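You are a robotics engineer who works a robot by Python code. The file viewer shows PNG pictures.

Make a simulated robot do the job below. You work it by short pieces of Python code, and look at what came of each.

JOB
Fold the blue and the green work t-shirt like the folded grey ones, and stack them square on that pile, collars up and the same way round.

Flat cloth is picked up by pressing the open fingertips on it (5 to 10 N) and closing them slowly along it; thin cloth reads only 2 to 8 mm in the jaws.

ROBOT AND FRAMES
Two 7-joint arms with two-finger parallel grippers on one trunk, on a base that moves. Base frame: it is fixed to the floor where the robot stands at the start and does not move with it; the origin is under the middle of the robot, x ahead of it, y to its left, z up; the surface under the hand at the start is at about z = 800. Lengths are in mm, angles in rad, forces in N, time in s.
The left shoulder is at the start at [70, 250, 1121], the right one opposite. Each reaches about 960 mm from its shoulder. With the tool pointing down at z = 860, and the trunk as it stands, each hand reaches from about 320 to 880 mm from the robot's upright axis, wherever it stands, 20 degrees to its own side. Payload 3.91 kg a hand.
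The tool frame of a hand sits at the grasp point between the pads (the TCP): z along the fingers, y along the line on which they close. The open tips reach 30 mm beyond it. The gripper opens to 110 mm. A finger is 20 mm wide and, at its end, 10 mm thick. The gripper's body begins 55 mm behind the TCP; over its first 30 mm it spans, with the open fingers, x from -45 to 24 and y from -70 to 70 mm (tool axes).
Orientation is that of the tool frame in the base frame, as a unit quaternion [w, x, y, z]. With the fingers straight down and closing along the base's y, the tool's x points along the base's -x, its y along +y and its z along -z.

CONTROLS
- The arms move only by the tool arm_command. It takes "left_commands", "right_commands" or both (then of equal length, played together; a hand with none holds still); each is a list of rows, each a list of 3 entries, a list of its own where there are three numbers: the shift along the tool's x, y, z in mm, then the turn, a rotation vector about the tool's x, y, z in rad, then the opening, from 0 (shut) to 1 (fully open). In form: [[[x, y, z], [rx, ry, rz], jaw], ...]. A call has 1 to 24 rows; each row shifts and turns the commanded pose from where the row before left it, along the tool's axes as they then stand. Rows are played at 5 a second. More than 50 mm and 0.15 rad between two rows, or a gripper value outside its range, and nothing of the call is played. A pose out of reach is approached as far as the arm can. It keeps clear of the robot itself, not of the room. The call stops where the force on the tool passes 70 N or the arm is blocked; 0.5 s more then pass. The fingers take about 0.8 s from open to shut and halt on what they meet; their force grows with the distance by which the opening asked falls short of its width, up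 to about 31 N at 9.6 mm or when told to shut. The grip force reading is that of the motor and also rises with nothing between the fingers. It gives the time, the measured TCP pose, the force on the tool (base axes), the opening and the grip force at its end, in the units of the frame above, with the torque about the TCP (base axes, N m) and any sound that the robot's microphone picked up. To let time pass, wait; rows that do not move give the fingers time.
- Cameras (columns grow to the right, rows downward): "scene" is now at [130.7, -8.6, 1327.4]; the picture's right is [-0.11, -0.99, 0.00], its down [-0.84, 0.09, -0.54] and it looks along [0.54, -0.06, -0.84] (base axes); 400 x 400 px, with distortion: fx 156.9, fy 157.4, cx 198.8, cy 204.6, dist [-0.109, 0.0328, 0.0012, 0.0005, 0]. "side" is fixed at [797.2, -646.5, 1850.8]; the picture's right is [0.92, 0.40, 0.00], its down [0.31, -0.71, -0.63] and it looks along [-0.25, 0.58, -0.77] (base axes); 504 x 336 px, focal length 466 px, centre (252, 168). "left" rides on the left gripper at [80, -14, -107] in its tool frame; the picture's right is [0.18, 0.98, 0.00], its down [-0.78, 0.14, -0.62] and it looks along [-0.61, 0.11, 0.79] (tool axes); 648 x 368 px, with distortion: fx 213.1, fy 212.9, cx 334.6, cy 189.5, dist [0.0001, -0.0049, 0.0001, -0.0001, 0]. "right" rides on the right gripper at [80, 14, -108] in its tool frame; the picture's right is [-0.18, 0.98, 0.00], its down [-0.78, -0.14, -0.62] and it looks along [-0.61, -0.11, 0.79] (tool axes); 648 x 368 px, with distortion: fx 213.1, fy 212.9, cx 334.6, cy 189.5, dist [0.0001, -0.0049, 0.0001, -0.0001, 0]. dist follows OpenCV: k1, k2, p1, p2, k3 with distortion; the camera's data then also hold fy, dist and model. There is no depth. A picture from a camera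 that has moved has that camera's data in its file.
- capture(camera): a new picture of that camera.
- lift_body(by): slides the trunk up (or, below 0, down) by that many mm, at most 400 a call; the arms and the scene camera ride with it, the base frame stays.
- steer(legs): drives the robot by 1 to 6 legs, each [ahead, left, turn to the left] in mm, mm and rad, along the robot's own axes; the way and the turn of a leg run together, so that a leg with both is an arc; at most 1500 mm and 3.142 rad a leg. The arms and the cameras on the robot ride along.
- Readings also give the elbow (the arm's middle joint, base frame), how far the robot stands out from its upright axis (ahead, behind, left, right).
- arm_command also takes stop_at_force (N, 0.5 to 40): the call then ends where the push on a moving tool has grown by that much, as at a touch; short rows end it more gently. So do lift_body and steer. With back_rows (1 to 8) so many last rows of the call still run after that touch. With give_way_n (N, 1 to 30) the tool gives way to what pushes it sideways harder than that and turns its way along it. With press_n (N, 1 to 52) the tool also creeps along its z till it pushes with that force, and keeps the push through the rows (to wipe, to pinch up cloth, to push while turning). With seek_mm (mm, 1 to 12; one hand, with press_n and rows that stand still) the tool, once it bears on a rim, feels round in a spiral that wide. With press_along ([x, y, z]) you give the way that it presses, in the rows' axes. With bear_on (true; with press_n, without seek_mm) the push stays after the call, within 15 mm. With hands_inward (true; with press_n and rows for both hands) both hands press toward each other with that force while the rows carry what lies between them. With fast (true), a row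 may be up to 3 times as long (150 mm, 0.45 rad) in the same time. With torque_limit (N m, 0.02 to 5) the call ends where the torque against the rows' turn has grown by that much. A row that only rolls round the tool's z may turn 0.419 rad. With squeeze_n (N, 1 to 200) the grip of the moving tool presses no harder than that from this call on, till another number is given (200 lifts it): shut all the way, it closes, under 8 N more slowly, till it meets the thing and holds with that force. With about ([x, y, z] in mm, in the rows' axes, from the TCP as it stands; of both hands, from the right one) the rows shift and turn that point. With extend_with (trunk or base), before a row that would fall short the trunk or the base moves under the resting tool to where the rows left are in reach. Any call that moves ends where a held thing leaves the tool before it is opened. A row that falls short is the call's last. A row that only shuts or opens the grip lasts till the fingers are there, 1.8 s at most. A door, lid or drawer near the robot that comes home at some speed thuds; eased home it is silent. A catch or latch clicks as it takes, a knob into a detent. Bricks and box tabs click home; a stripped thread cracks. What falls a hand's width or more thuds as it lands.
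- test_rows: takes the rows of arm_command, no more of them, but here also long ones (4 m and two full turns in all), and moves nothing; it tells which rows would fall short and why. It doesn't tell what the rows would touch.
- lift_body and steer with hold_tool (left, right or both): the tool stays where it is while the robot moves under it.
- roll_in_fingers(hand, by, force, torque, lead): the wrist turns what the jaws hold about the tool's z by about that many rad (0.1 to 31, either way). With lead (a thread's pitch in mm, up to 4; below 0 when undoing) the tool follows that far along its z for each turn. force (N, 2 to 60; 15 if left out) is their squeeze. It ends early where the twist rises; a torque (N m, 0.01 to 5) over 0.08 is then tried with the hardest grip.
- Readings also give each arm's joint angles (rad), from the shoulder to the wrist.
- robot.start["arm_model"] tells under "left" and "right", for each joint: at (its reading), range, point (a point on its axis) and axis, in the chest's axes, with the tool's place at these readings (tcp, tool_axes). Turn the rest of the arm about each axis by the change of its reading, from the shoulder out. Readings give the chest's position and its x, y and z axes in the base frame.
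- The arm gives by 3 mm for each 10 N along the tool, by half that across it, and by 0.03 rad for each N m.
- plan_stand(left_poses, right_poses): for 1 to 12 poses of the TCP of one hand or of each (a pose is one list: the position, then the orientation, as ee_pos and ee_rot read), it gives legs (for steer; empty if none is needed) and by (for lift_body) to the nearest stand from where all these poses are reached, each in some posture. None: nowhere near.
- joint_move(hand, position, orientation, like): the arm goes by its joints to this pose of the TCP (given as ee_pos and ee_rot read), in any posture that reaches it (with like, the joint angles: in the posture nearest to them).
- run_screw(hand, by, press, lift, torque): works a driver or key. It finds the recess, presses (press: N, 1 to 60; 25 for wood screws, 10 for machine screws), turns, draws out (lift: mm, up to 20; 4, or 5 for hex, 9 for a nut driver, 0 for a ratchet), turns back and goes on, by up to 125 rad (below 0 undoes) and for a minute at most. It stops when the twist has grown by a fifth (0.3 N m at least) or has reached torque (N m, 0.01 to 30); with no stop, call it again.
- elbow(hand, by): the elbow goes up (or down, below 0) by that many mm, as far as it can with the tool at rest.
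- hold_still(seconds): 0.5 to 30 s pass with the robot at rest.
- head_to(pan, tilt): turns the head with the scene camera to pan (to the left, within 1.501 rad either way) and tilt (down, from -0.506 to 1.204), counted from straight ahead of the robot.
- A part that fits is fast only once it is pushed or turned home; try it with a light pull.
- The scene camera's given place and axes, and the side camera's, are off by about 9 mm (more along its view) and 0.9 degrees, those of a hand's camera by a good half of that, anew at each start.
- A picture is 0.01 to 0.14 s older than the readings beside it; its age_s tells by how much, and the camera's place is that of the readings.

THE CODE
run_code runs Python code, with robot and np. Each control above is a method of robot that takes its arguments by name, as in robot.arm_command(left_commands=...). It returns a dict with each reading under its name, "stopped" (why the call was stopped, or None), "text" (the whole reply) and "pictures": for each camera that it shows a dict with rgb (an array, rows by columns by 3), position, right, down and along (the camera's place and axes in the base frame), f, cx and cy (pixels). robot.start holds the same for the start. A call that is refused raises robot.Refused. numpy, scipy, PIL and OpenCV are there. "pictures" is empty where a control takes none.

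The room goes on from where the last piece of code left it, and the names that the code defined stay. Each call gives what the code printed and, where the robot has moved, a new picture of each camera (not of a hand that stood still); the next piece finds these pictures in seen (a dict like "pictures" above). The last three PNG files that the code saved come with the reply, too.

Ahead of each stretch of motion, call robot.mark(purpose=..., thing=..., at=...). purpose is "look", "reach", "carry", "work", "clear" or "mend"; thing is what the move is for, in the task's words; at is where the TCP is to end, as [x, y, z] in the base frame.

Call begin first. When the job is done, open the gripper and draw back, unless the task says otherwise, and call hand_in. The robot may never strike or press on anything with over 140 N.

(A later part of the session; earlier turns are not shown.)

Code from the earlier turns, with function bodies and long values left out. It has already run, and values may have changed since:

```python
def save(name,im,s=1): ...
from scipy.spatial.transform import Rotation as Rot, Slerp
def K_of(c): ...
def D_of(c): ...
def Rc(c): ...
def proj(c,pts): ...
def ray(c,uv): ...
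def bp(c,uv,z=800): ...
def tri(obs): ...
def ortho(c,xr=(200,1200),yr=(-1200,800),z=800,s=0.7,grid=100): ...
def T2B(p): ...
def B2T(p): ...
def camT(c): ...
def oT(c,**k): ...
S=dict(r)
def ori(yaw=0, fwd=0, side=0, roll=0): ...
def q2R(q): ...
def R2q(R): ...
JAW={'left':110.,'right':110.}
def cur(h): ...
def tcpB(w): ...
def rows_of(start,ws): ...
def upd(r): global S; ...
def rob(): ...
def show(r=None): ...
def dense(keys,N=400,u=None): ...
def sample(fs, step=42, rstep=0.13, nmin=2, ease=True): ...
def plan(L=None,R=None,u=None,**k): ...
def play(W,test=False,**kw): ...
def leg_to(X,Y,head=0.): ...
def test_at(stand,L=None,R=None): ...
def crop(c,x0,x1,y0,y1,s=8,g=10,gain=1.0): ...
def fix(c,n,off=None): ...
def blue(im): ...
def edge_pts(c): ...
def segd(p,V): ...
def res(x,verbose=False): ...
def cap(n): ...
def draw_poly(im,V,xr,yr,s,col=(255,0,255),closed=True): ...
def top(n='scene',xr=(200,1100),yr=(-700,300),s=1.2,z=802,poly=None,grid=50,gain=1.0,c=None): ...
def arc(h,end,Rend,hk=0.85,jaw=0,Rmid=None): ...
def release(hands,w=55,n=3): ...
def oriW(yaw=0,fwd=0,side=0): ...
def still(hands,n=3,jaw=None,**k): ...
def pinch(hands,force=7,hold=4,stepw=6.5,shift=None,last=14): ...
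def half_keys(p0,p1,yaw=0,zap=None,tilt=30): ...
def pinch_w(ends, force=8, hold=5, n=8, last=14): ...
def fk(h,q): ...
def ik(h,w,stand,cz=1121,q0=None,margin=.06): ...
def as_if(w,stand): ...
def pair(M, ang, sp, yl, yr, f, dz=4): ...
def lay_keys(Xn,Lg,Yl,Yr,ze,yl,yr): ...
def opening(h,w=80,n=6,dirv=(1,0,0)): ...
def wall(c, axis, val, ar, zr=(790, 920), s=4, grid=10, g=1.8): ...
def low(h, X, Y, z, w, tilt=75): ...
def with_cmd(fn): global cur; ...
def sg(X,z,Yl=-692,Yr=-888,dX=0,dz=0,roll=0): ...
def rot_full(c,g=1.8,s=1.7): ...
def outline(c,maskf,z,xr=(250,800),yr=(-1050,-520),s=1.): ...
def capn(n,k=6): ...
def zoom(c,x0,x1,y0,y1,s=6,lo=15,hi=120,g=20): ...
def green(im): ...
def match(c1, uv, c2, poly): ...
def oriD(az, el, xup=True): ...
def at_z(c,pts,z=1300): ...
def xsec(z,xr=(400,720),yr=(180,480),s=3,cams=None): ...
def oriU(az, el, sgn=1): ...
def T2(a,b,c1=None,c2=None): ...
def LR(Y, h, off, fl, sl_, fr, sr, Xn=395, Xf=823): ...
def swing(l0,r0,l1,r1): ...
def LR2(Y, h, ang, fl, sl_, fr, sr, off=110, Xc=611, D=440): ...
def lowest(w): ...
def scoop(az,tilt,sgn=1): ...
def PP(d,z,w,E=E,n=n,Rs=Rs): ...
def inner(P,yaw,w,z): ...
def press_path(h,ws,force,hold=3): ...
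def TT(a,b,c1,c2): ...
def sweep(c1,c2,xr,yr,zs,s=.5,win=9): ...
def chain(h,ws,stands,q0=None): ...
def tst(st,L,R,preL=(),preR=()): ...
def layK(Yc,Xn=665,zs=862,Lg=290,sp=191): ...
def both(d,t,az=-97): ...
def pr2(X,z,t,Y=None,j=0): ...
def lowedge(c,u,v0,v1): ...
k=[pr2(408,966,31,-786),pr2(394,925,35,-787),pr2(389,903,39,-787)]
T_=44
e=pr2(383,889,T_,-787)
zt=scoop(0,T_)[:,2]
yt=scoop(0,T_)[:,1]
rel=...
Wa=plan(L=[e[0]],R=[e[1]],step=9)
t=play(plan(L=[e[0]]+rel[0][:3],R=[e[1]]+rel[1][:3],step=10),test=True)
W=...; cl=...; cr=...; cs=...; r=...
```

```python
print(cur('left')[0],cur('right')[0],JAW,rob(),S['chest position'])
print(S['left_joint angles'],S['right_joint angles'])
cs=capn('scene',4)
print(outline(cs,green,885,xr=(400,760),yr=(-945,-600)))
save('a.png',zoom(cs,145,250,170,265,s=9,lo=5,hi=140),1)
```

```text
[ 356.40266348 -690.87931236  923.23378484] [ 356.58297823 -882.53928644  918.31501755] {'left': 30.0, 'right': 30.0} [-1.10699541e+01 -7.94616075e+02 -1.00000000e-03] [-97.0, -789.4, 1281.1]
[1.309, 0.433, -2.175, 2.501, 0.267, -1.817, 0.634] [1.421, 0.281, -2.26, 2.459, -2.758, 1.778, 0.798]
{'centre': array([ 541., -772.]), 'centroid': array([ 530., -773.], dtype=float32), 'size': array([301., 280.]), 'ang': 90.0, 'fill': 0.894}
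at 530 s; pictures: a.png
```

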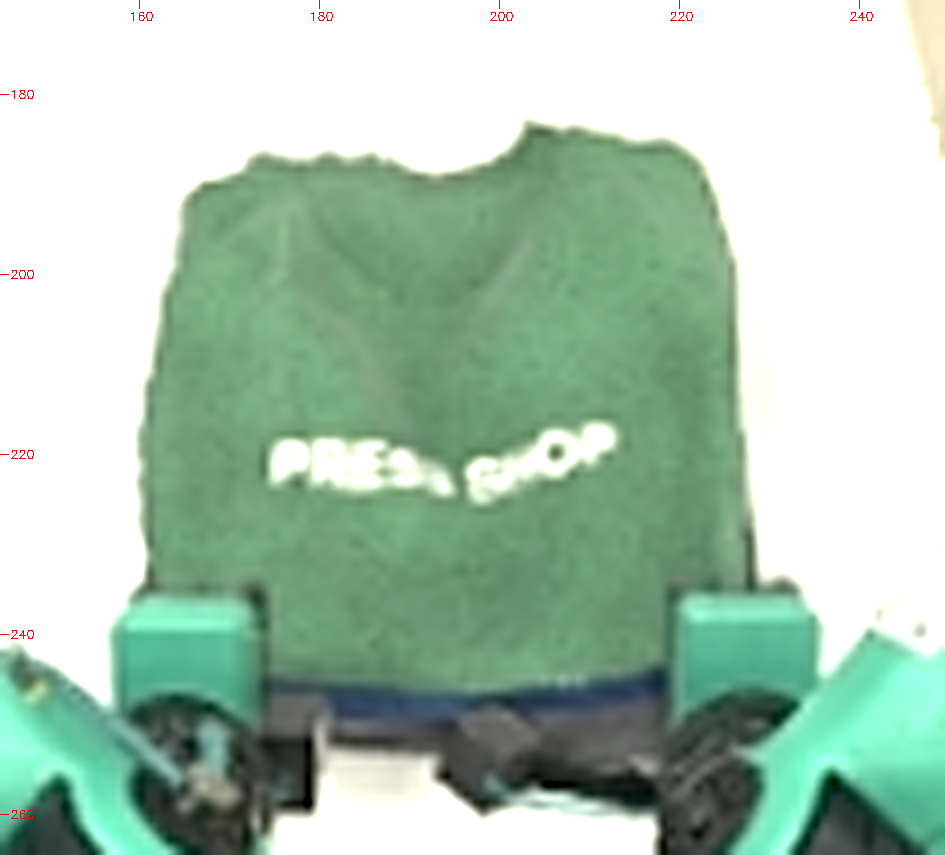

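```python
def aim(az,tilt):
    a=np.radians(az);ax=np.array([np.sin(a),-np.cos(a),0])
    return Rot.from_rotvec(ax*np.radians(tilt)).as_matrix()@oriW(az)
Ra=aim(-103,38);print(np.round(Ra[:,2],2),np.round(Ra[:,0],2))
Lk=[((395,-665,965),scoop(0,33),45),((520,-560,965),oriW(-95,12,-12),70),((650,-520,925),Ra,90)]
Rk=[((395,-908,962),scoop(0,33),45),((440,-990,985),scoop(0,22),70),((455,-1060,1000),scoop(0,12),90)]
W=plan(L=Lk,R=Rk)
t=play(W,test=True)
print([lowest(w) for w in W['left']])
if 'short' not in t['text']:
    robot.mark(purpose='clear',thing='stack of t-shirts',at=tcpB(Lk[-1]))
    r=play(W);show(r)
    cs=capn('scene',4);cl=capn('left',4)
    save('a.png',zoom(cs,145,250,170,265,s=9,lo=5,hi=140),1)
    save('b.png',np.ascontiguousarray(zoom(cl,60,480,50,240,s=3.4,lo=5,hi=130,g=0)[::-1,::-1]),1)
```

```text
[-0.14 -0.6  -0.79] [ 0.18  0.77 -0.62]
12 rows: left hand would fall short: row 2 (row 2: joint 4 at its end (1 is at the shoulder); short by 39.0 mm and 0.087 rad; another posture of the arm reaches the last pose; with extend_with the robot looks for a place from which the rows are in reach)
[959, 993, 1004, 1010, 1016, 1022, 1026, 1023, 1014, 1001, 986, 977]
at 530 s; pictures: scene, side
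```

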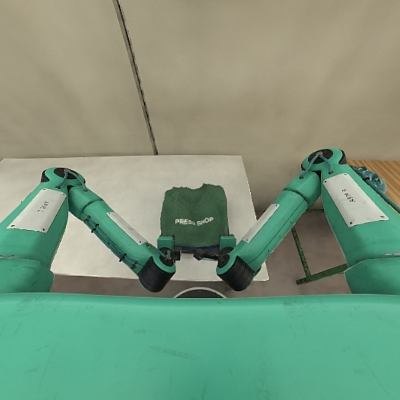

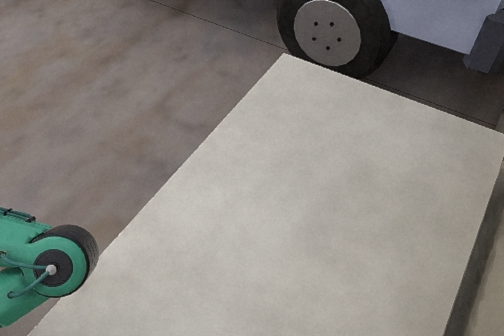

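```python
robot.mark(purpose='clear',thing='stack of t-shirts',at=tcpB(Lk[-1]))
r=upd(robot.lift_body(by=70));show(r)
Lk=[((425,-660,985),scoop(0,33),45),((545,-560,965),oriW(-95,12,-12),70),((650,-520,925),Ra,90)]
Rk=[((410,-910,985),scoop(0,34),45),((450,-990,985),scoop(0,22),70),((460,-1060,990),scoop(0,12),90)]
W=plan(L=Lk,R=Rk)
t=play(W,test=True)
if 'short' not in t['text']:
    r=play(W);show(r)
    cs=capn('scene',4);cl=capn('left',4)
    save('a.png',zoom(cs,145,250,175,275,s=9,lo=5,hi=140),1)
    save('b.png',np.ascontiguousarray(zoom(cl,60,480,50,240,s=3.4,lo=5,hi=130,g=0)[::-1,::-1]),1)
```

```text
left tip [ 356.7 -691.2  992.9] z-axis [ 0.66 -0.   -0.75] w 28.6 gf 0.1 F [1.2, -0.1, 0.5]
right tip [ 357.  -882.4  987.2] z-axis [ 0.66 -0.   -0.76] w 28.7 gf 0.1 F [0.2, -0.3, -0.3]
t 531.1 stopped None robot [-1.10700e+01 -7.94616e+02 -1.00000e-03] chest z 1350.3
12 rows: every row is in reach
left tip [ 649.6 -518.6  926. ] z-axis [-0.14 -0.6  -0.79] w 90.6 gf 0.1 F [1.5, -0.8, 0.8]
right tip [  460.  -1060.1   990.9] z-axis [ 0.21  0.01 -0.98] w 90.8 gf 0.0 F [0.1, -0.2, -0.3]
t 534.5 stopped None robot [-1.10700e+01 -7.94616e+02 -1.00000e-03] chest z 1350.4
at 535 s; pictures: scene, right, left, side, a.png, b.png
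```

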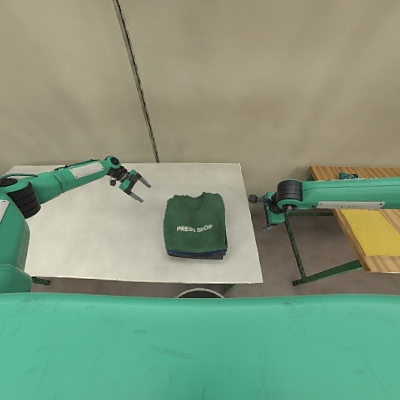

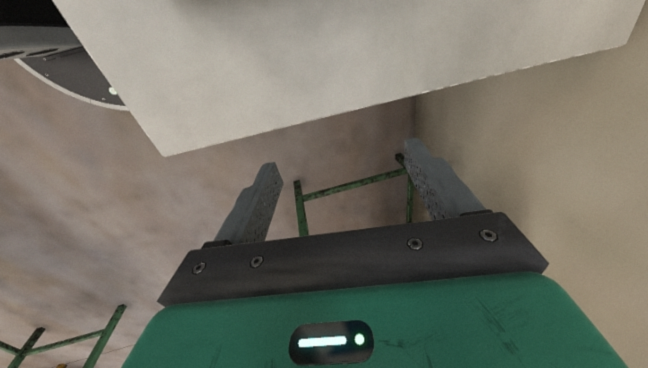

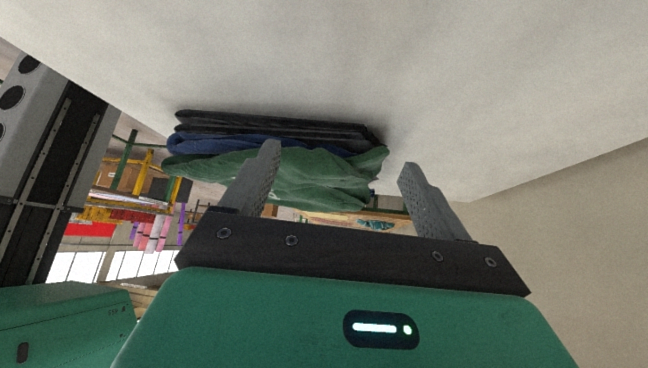

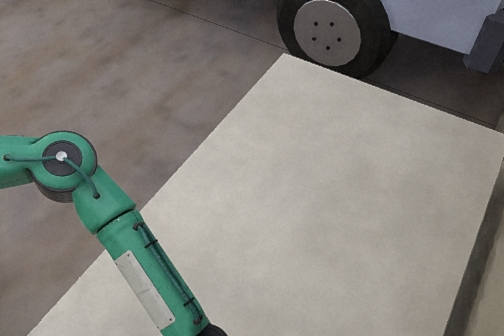

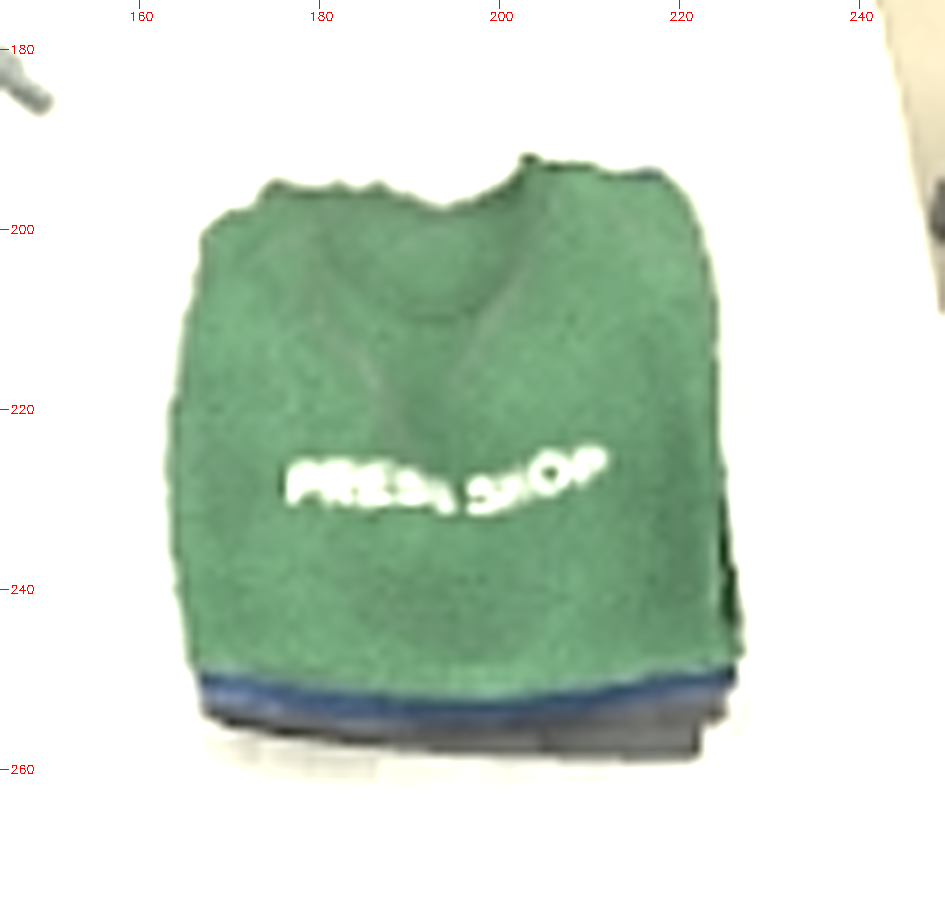

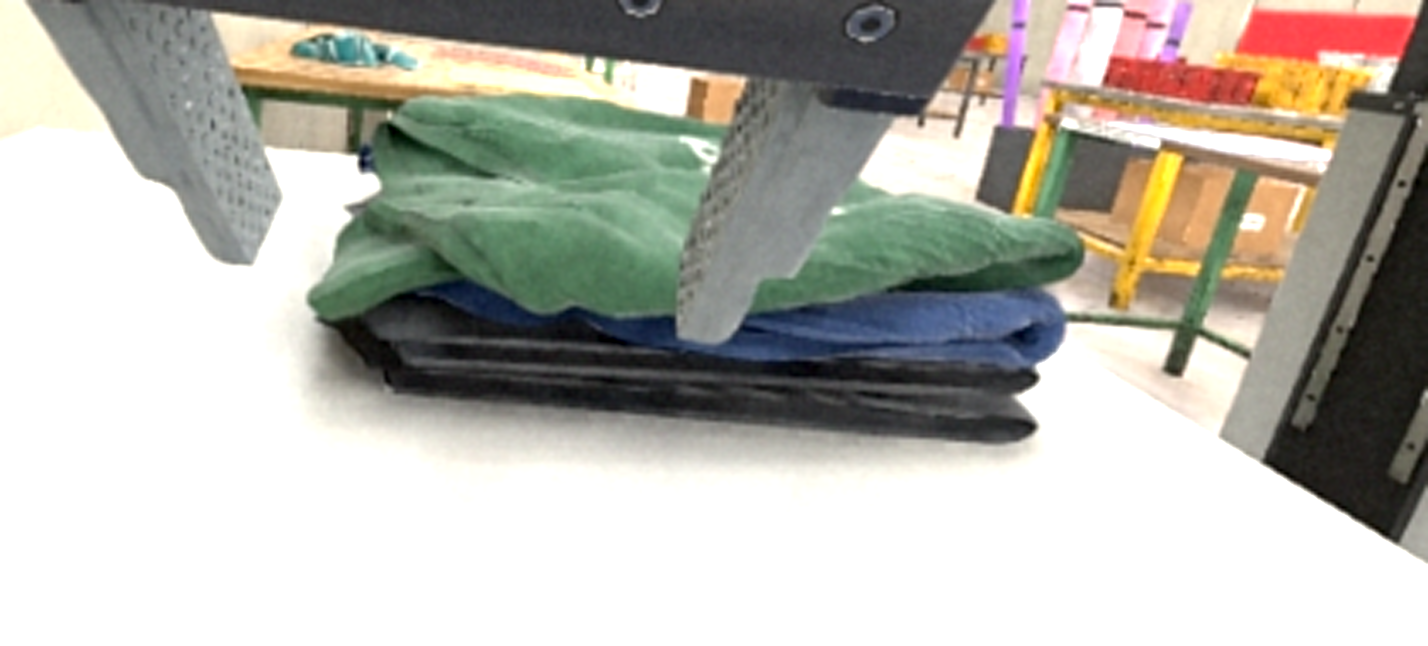

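```python
for z in(870,885,900): print(z,outline(cs,green,z,xr=(300,760),yr=(-960,-590)))
print('hem corner',TT((389,152),(175,195),cl,cs),'fold left corner',TT((162,165),(166.5,249),cl,cs),'grey top corner',TT((174,129),(167,253),cl,cs))
save('a.png',wall(cl,'Y',-645,(740,310),zr=(790,940),s=3,grid=10,g=1.9),1)
save('b.png',np.hstack([top(c=cs,xr=(300,760),yr=(-1000,-580),s=1.6,z=885,gain=1.8,grid=20),top(c=cs,xr=(300,760),yr=(-1000,-580),s=1.6,z=835,gain=1.8,grid=20)]),1)
save('c.png',np.ascontiguousarray(zoom(cl,280,410,110,220,s=9,lo=3,hi=110,g=0)[::-1,::-1]),1)
```

```text
870 {'centre': array([ 525., -770.]), 'centroid': array([ 518., -773.], dtype=float32), 'size': array([307., 342.]), 'ang': 89.0, 'fill': 0.875}
885 {'centre': array([ 517., -770.]), 'centroid': array([ 509., -774.], dtype=float32), 'size': array([300., 335.]), 'ang': 88.8, 'fill': 0.876}
900 {'centre': array([ 508., -771.]), 'centroid': array([ 501., -774.], dtype=float32), 'size': array([294., 328.]), 'ang': 88.9, 'fill': 0.872}
hem corner (array([ 700., -655.,  847.]), [5.2, 5.2]) fold left corner (array([ 362., -655.,  893.]), [5.2, 5.2]) grey top corner (array([ 365., -649.,  834.]), [8.0, 8.0])
at 535 s; pictures: a.png, b.png, c.png
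```

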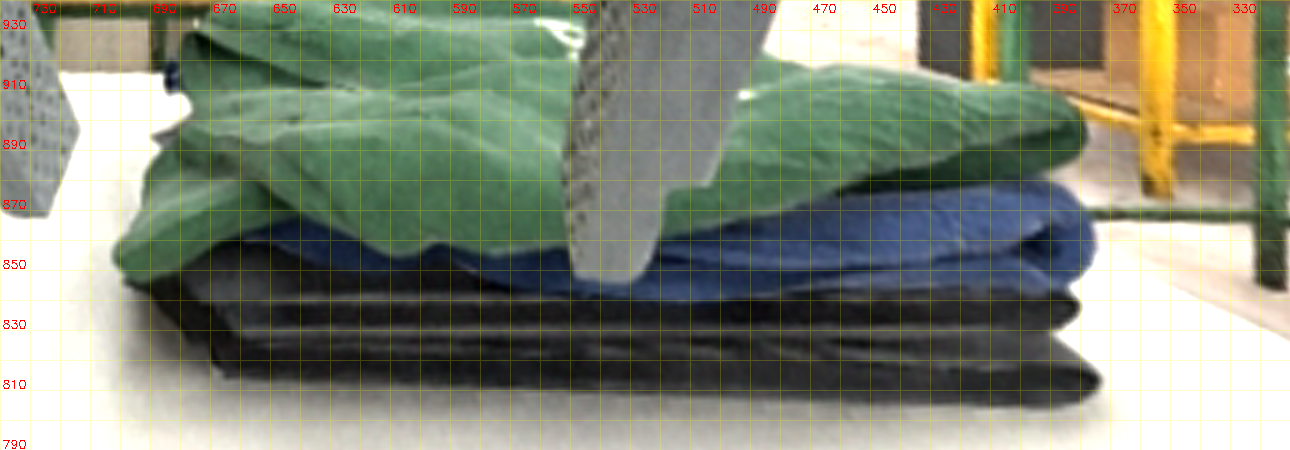

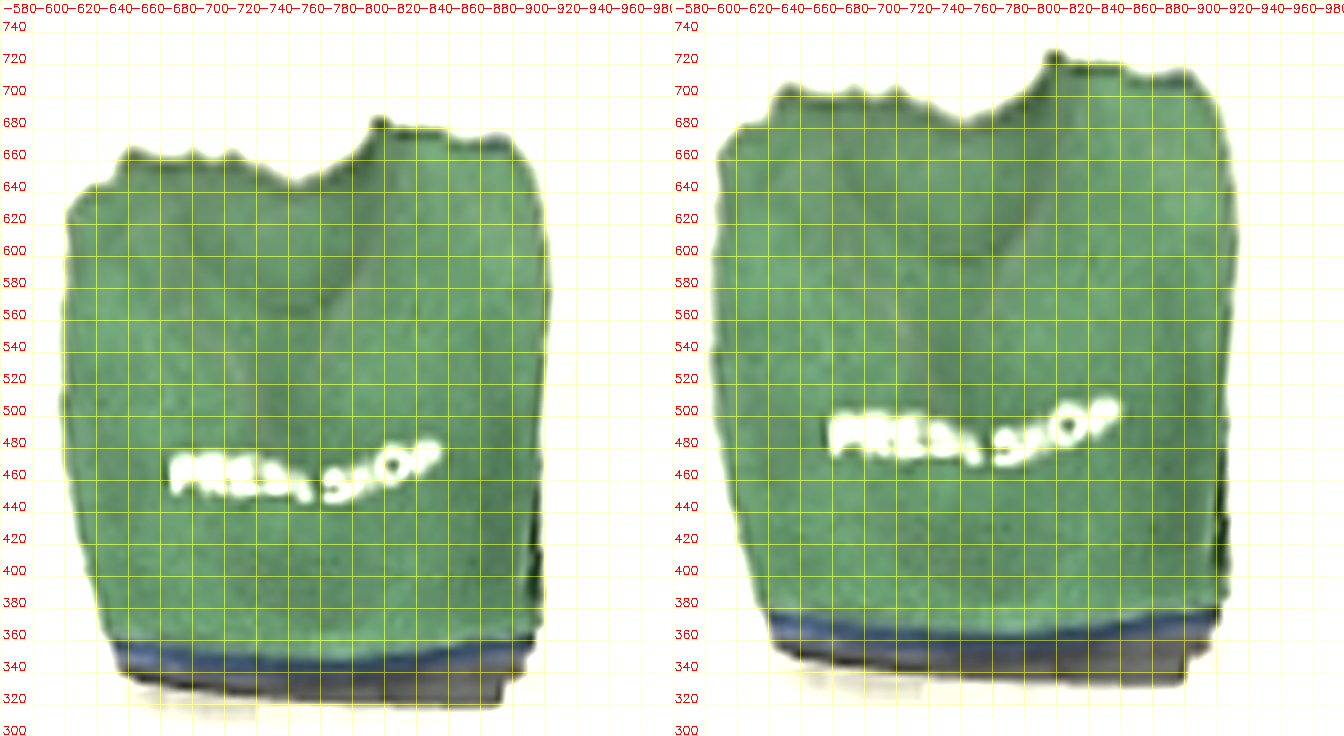

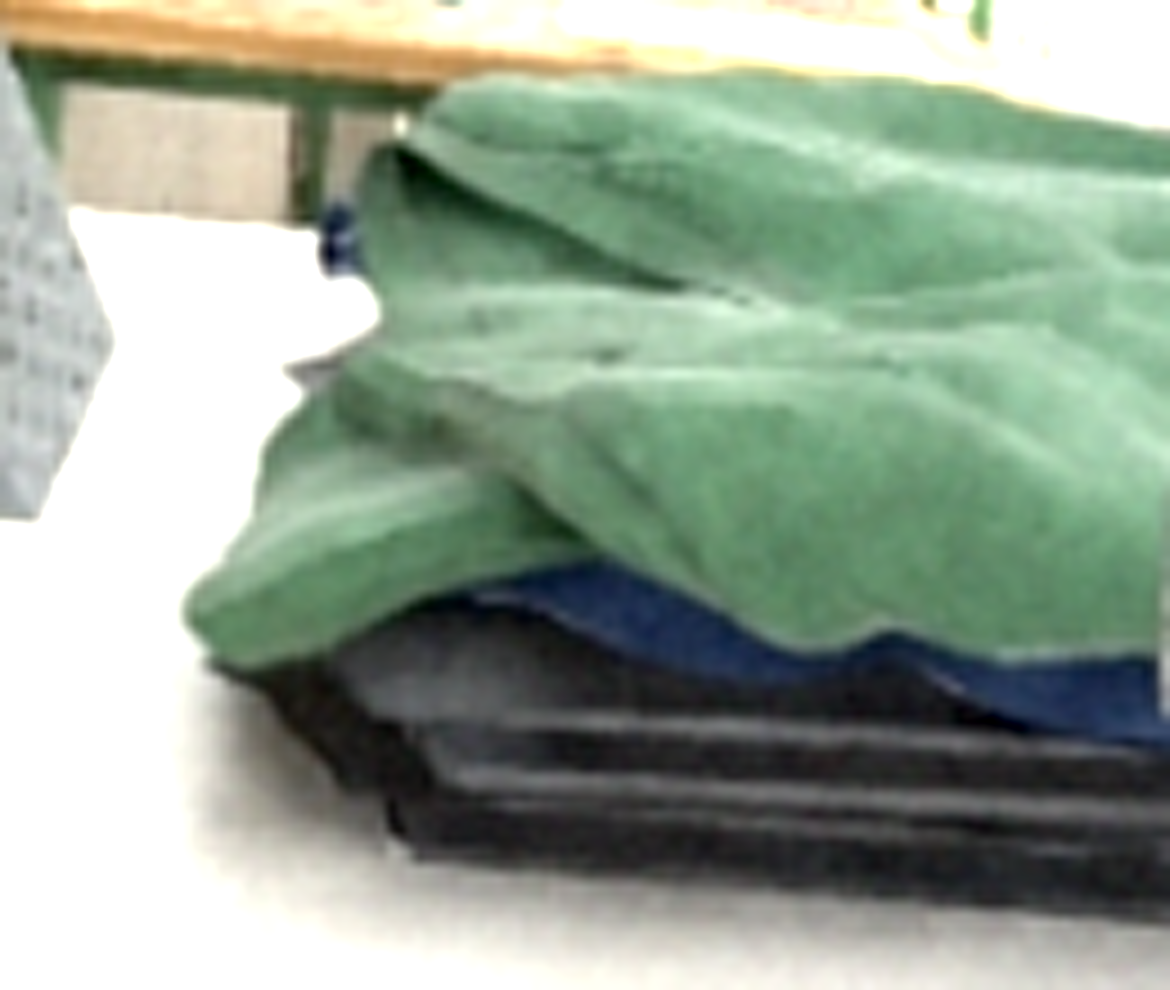

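```python
Lk=[((540,-420,1010),aim(-98,18),108)]
Rk=[((450,-1085,1030),scoop(0,12),108)]
W=plan(L=Lk,R=Rk)
t=play(W,test=True)
if 'short' not in t['text']:
    robot.mark(purpose='clear',thing='stack of t-shirts',at=tcpB(Lk[-1]))
    r=play(W);show(r)
cs=capn('scene',3)
print(outline(cs,green,885,xr=(300,760),yr=(-960,-590)))
save('a.png',cs['rgb'][130:300,90:310],4.5)
```

```text
6 rows: every row is in reach
left tip [ 540.  -420.1 1010.1] z-axis [-0.04 -0.3  -0.95] w 106.3 gf 0.1 F [1.0, -0.3, 0.2]
right tip [  450.5 -1084.9  1030.3] z-axis [ 0.21 -0.01 -0.98] w 105.7 gf 0.1 F [0.5, -0.1, 0.1]
t 536.2 stopped None robot [-1.10700e+01 -7.94616e+02 -1.00000e-03] chest z 1350.7
{'centre': array([ 516., -770.]), 'centroid': array([ 510., -774.], dtype=float32), 'size': array([300., 335.]), 'ang': 89.0, 'fill': 0.875}
at 536 s; pictures: scene, right, left, side, a.png
```

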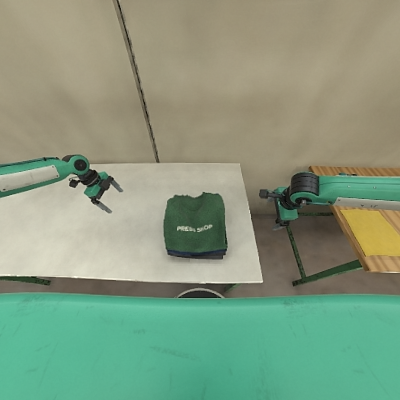

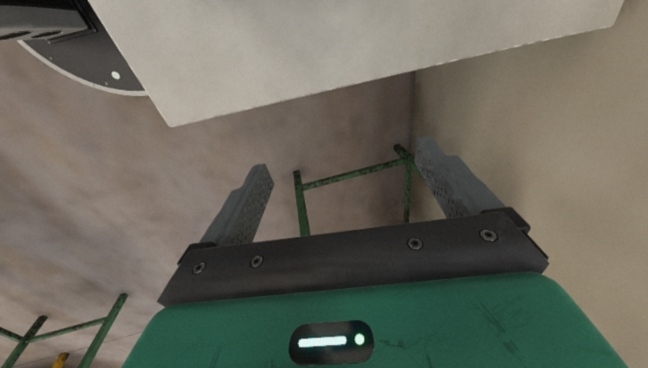

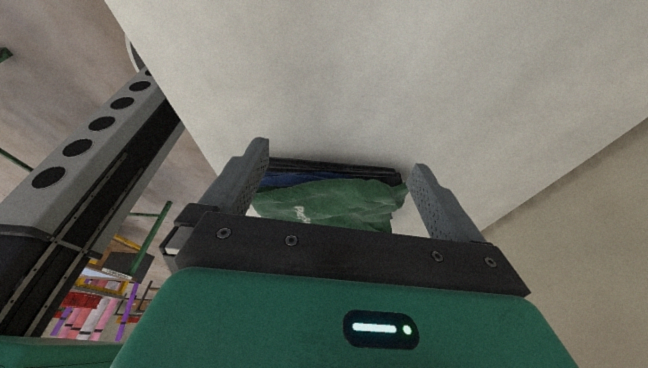

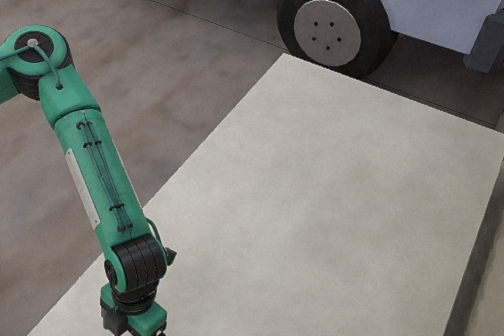

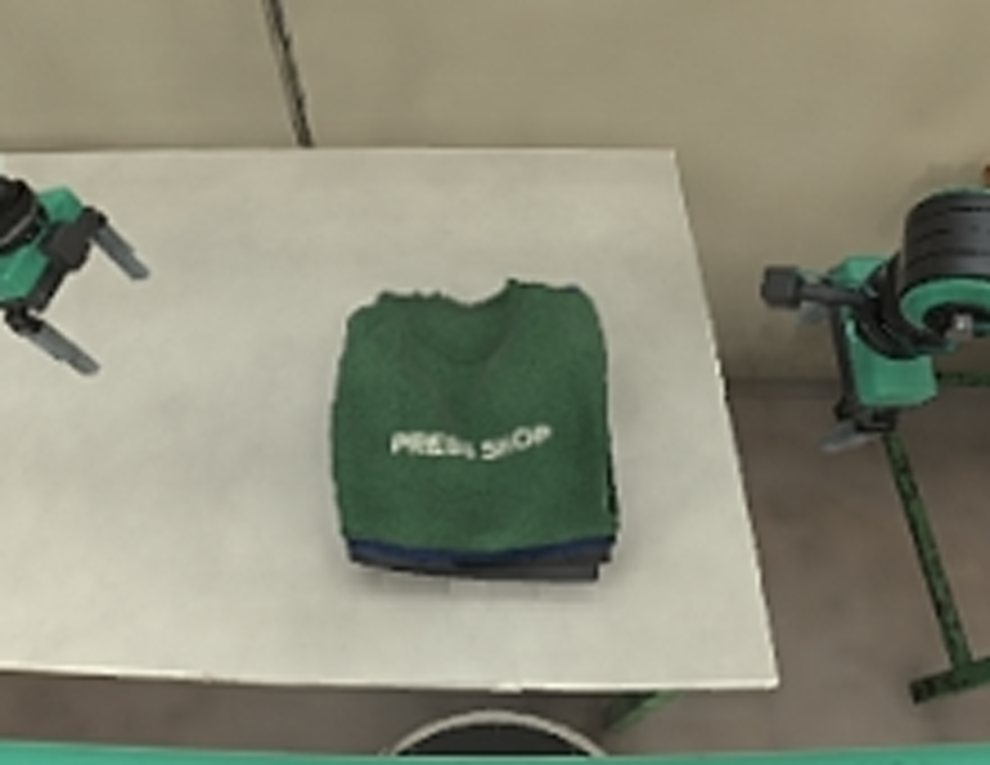

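Request:
hand_in()

```text
Handed in.
```

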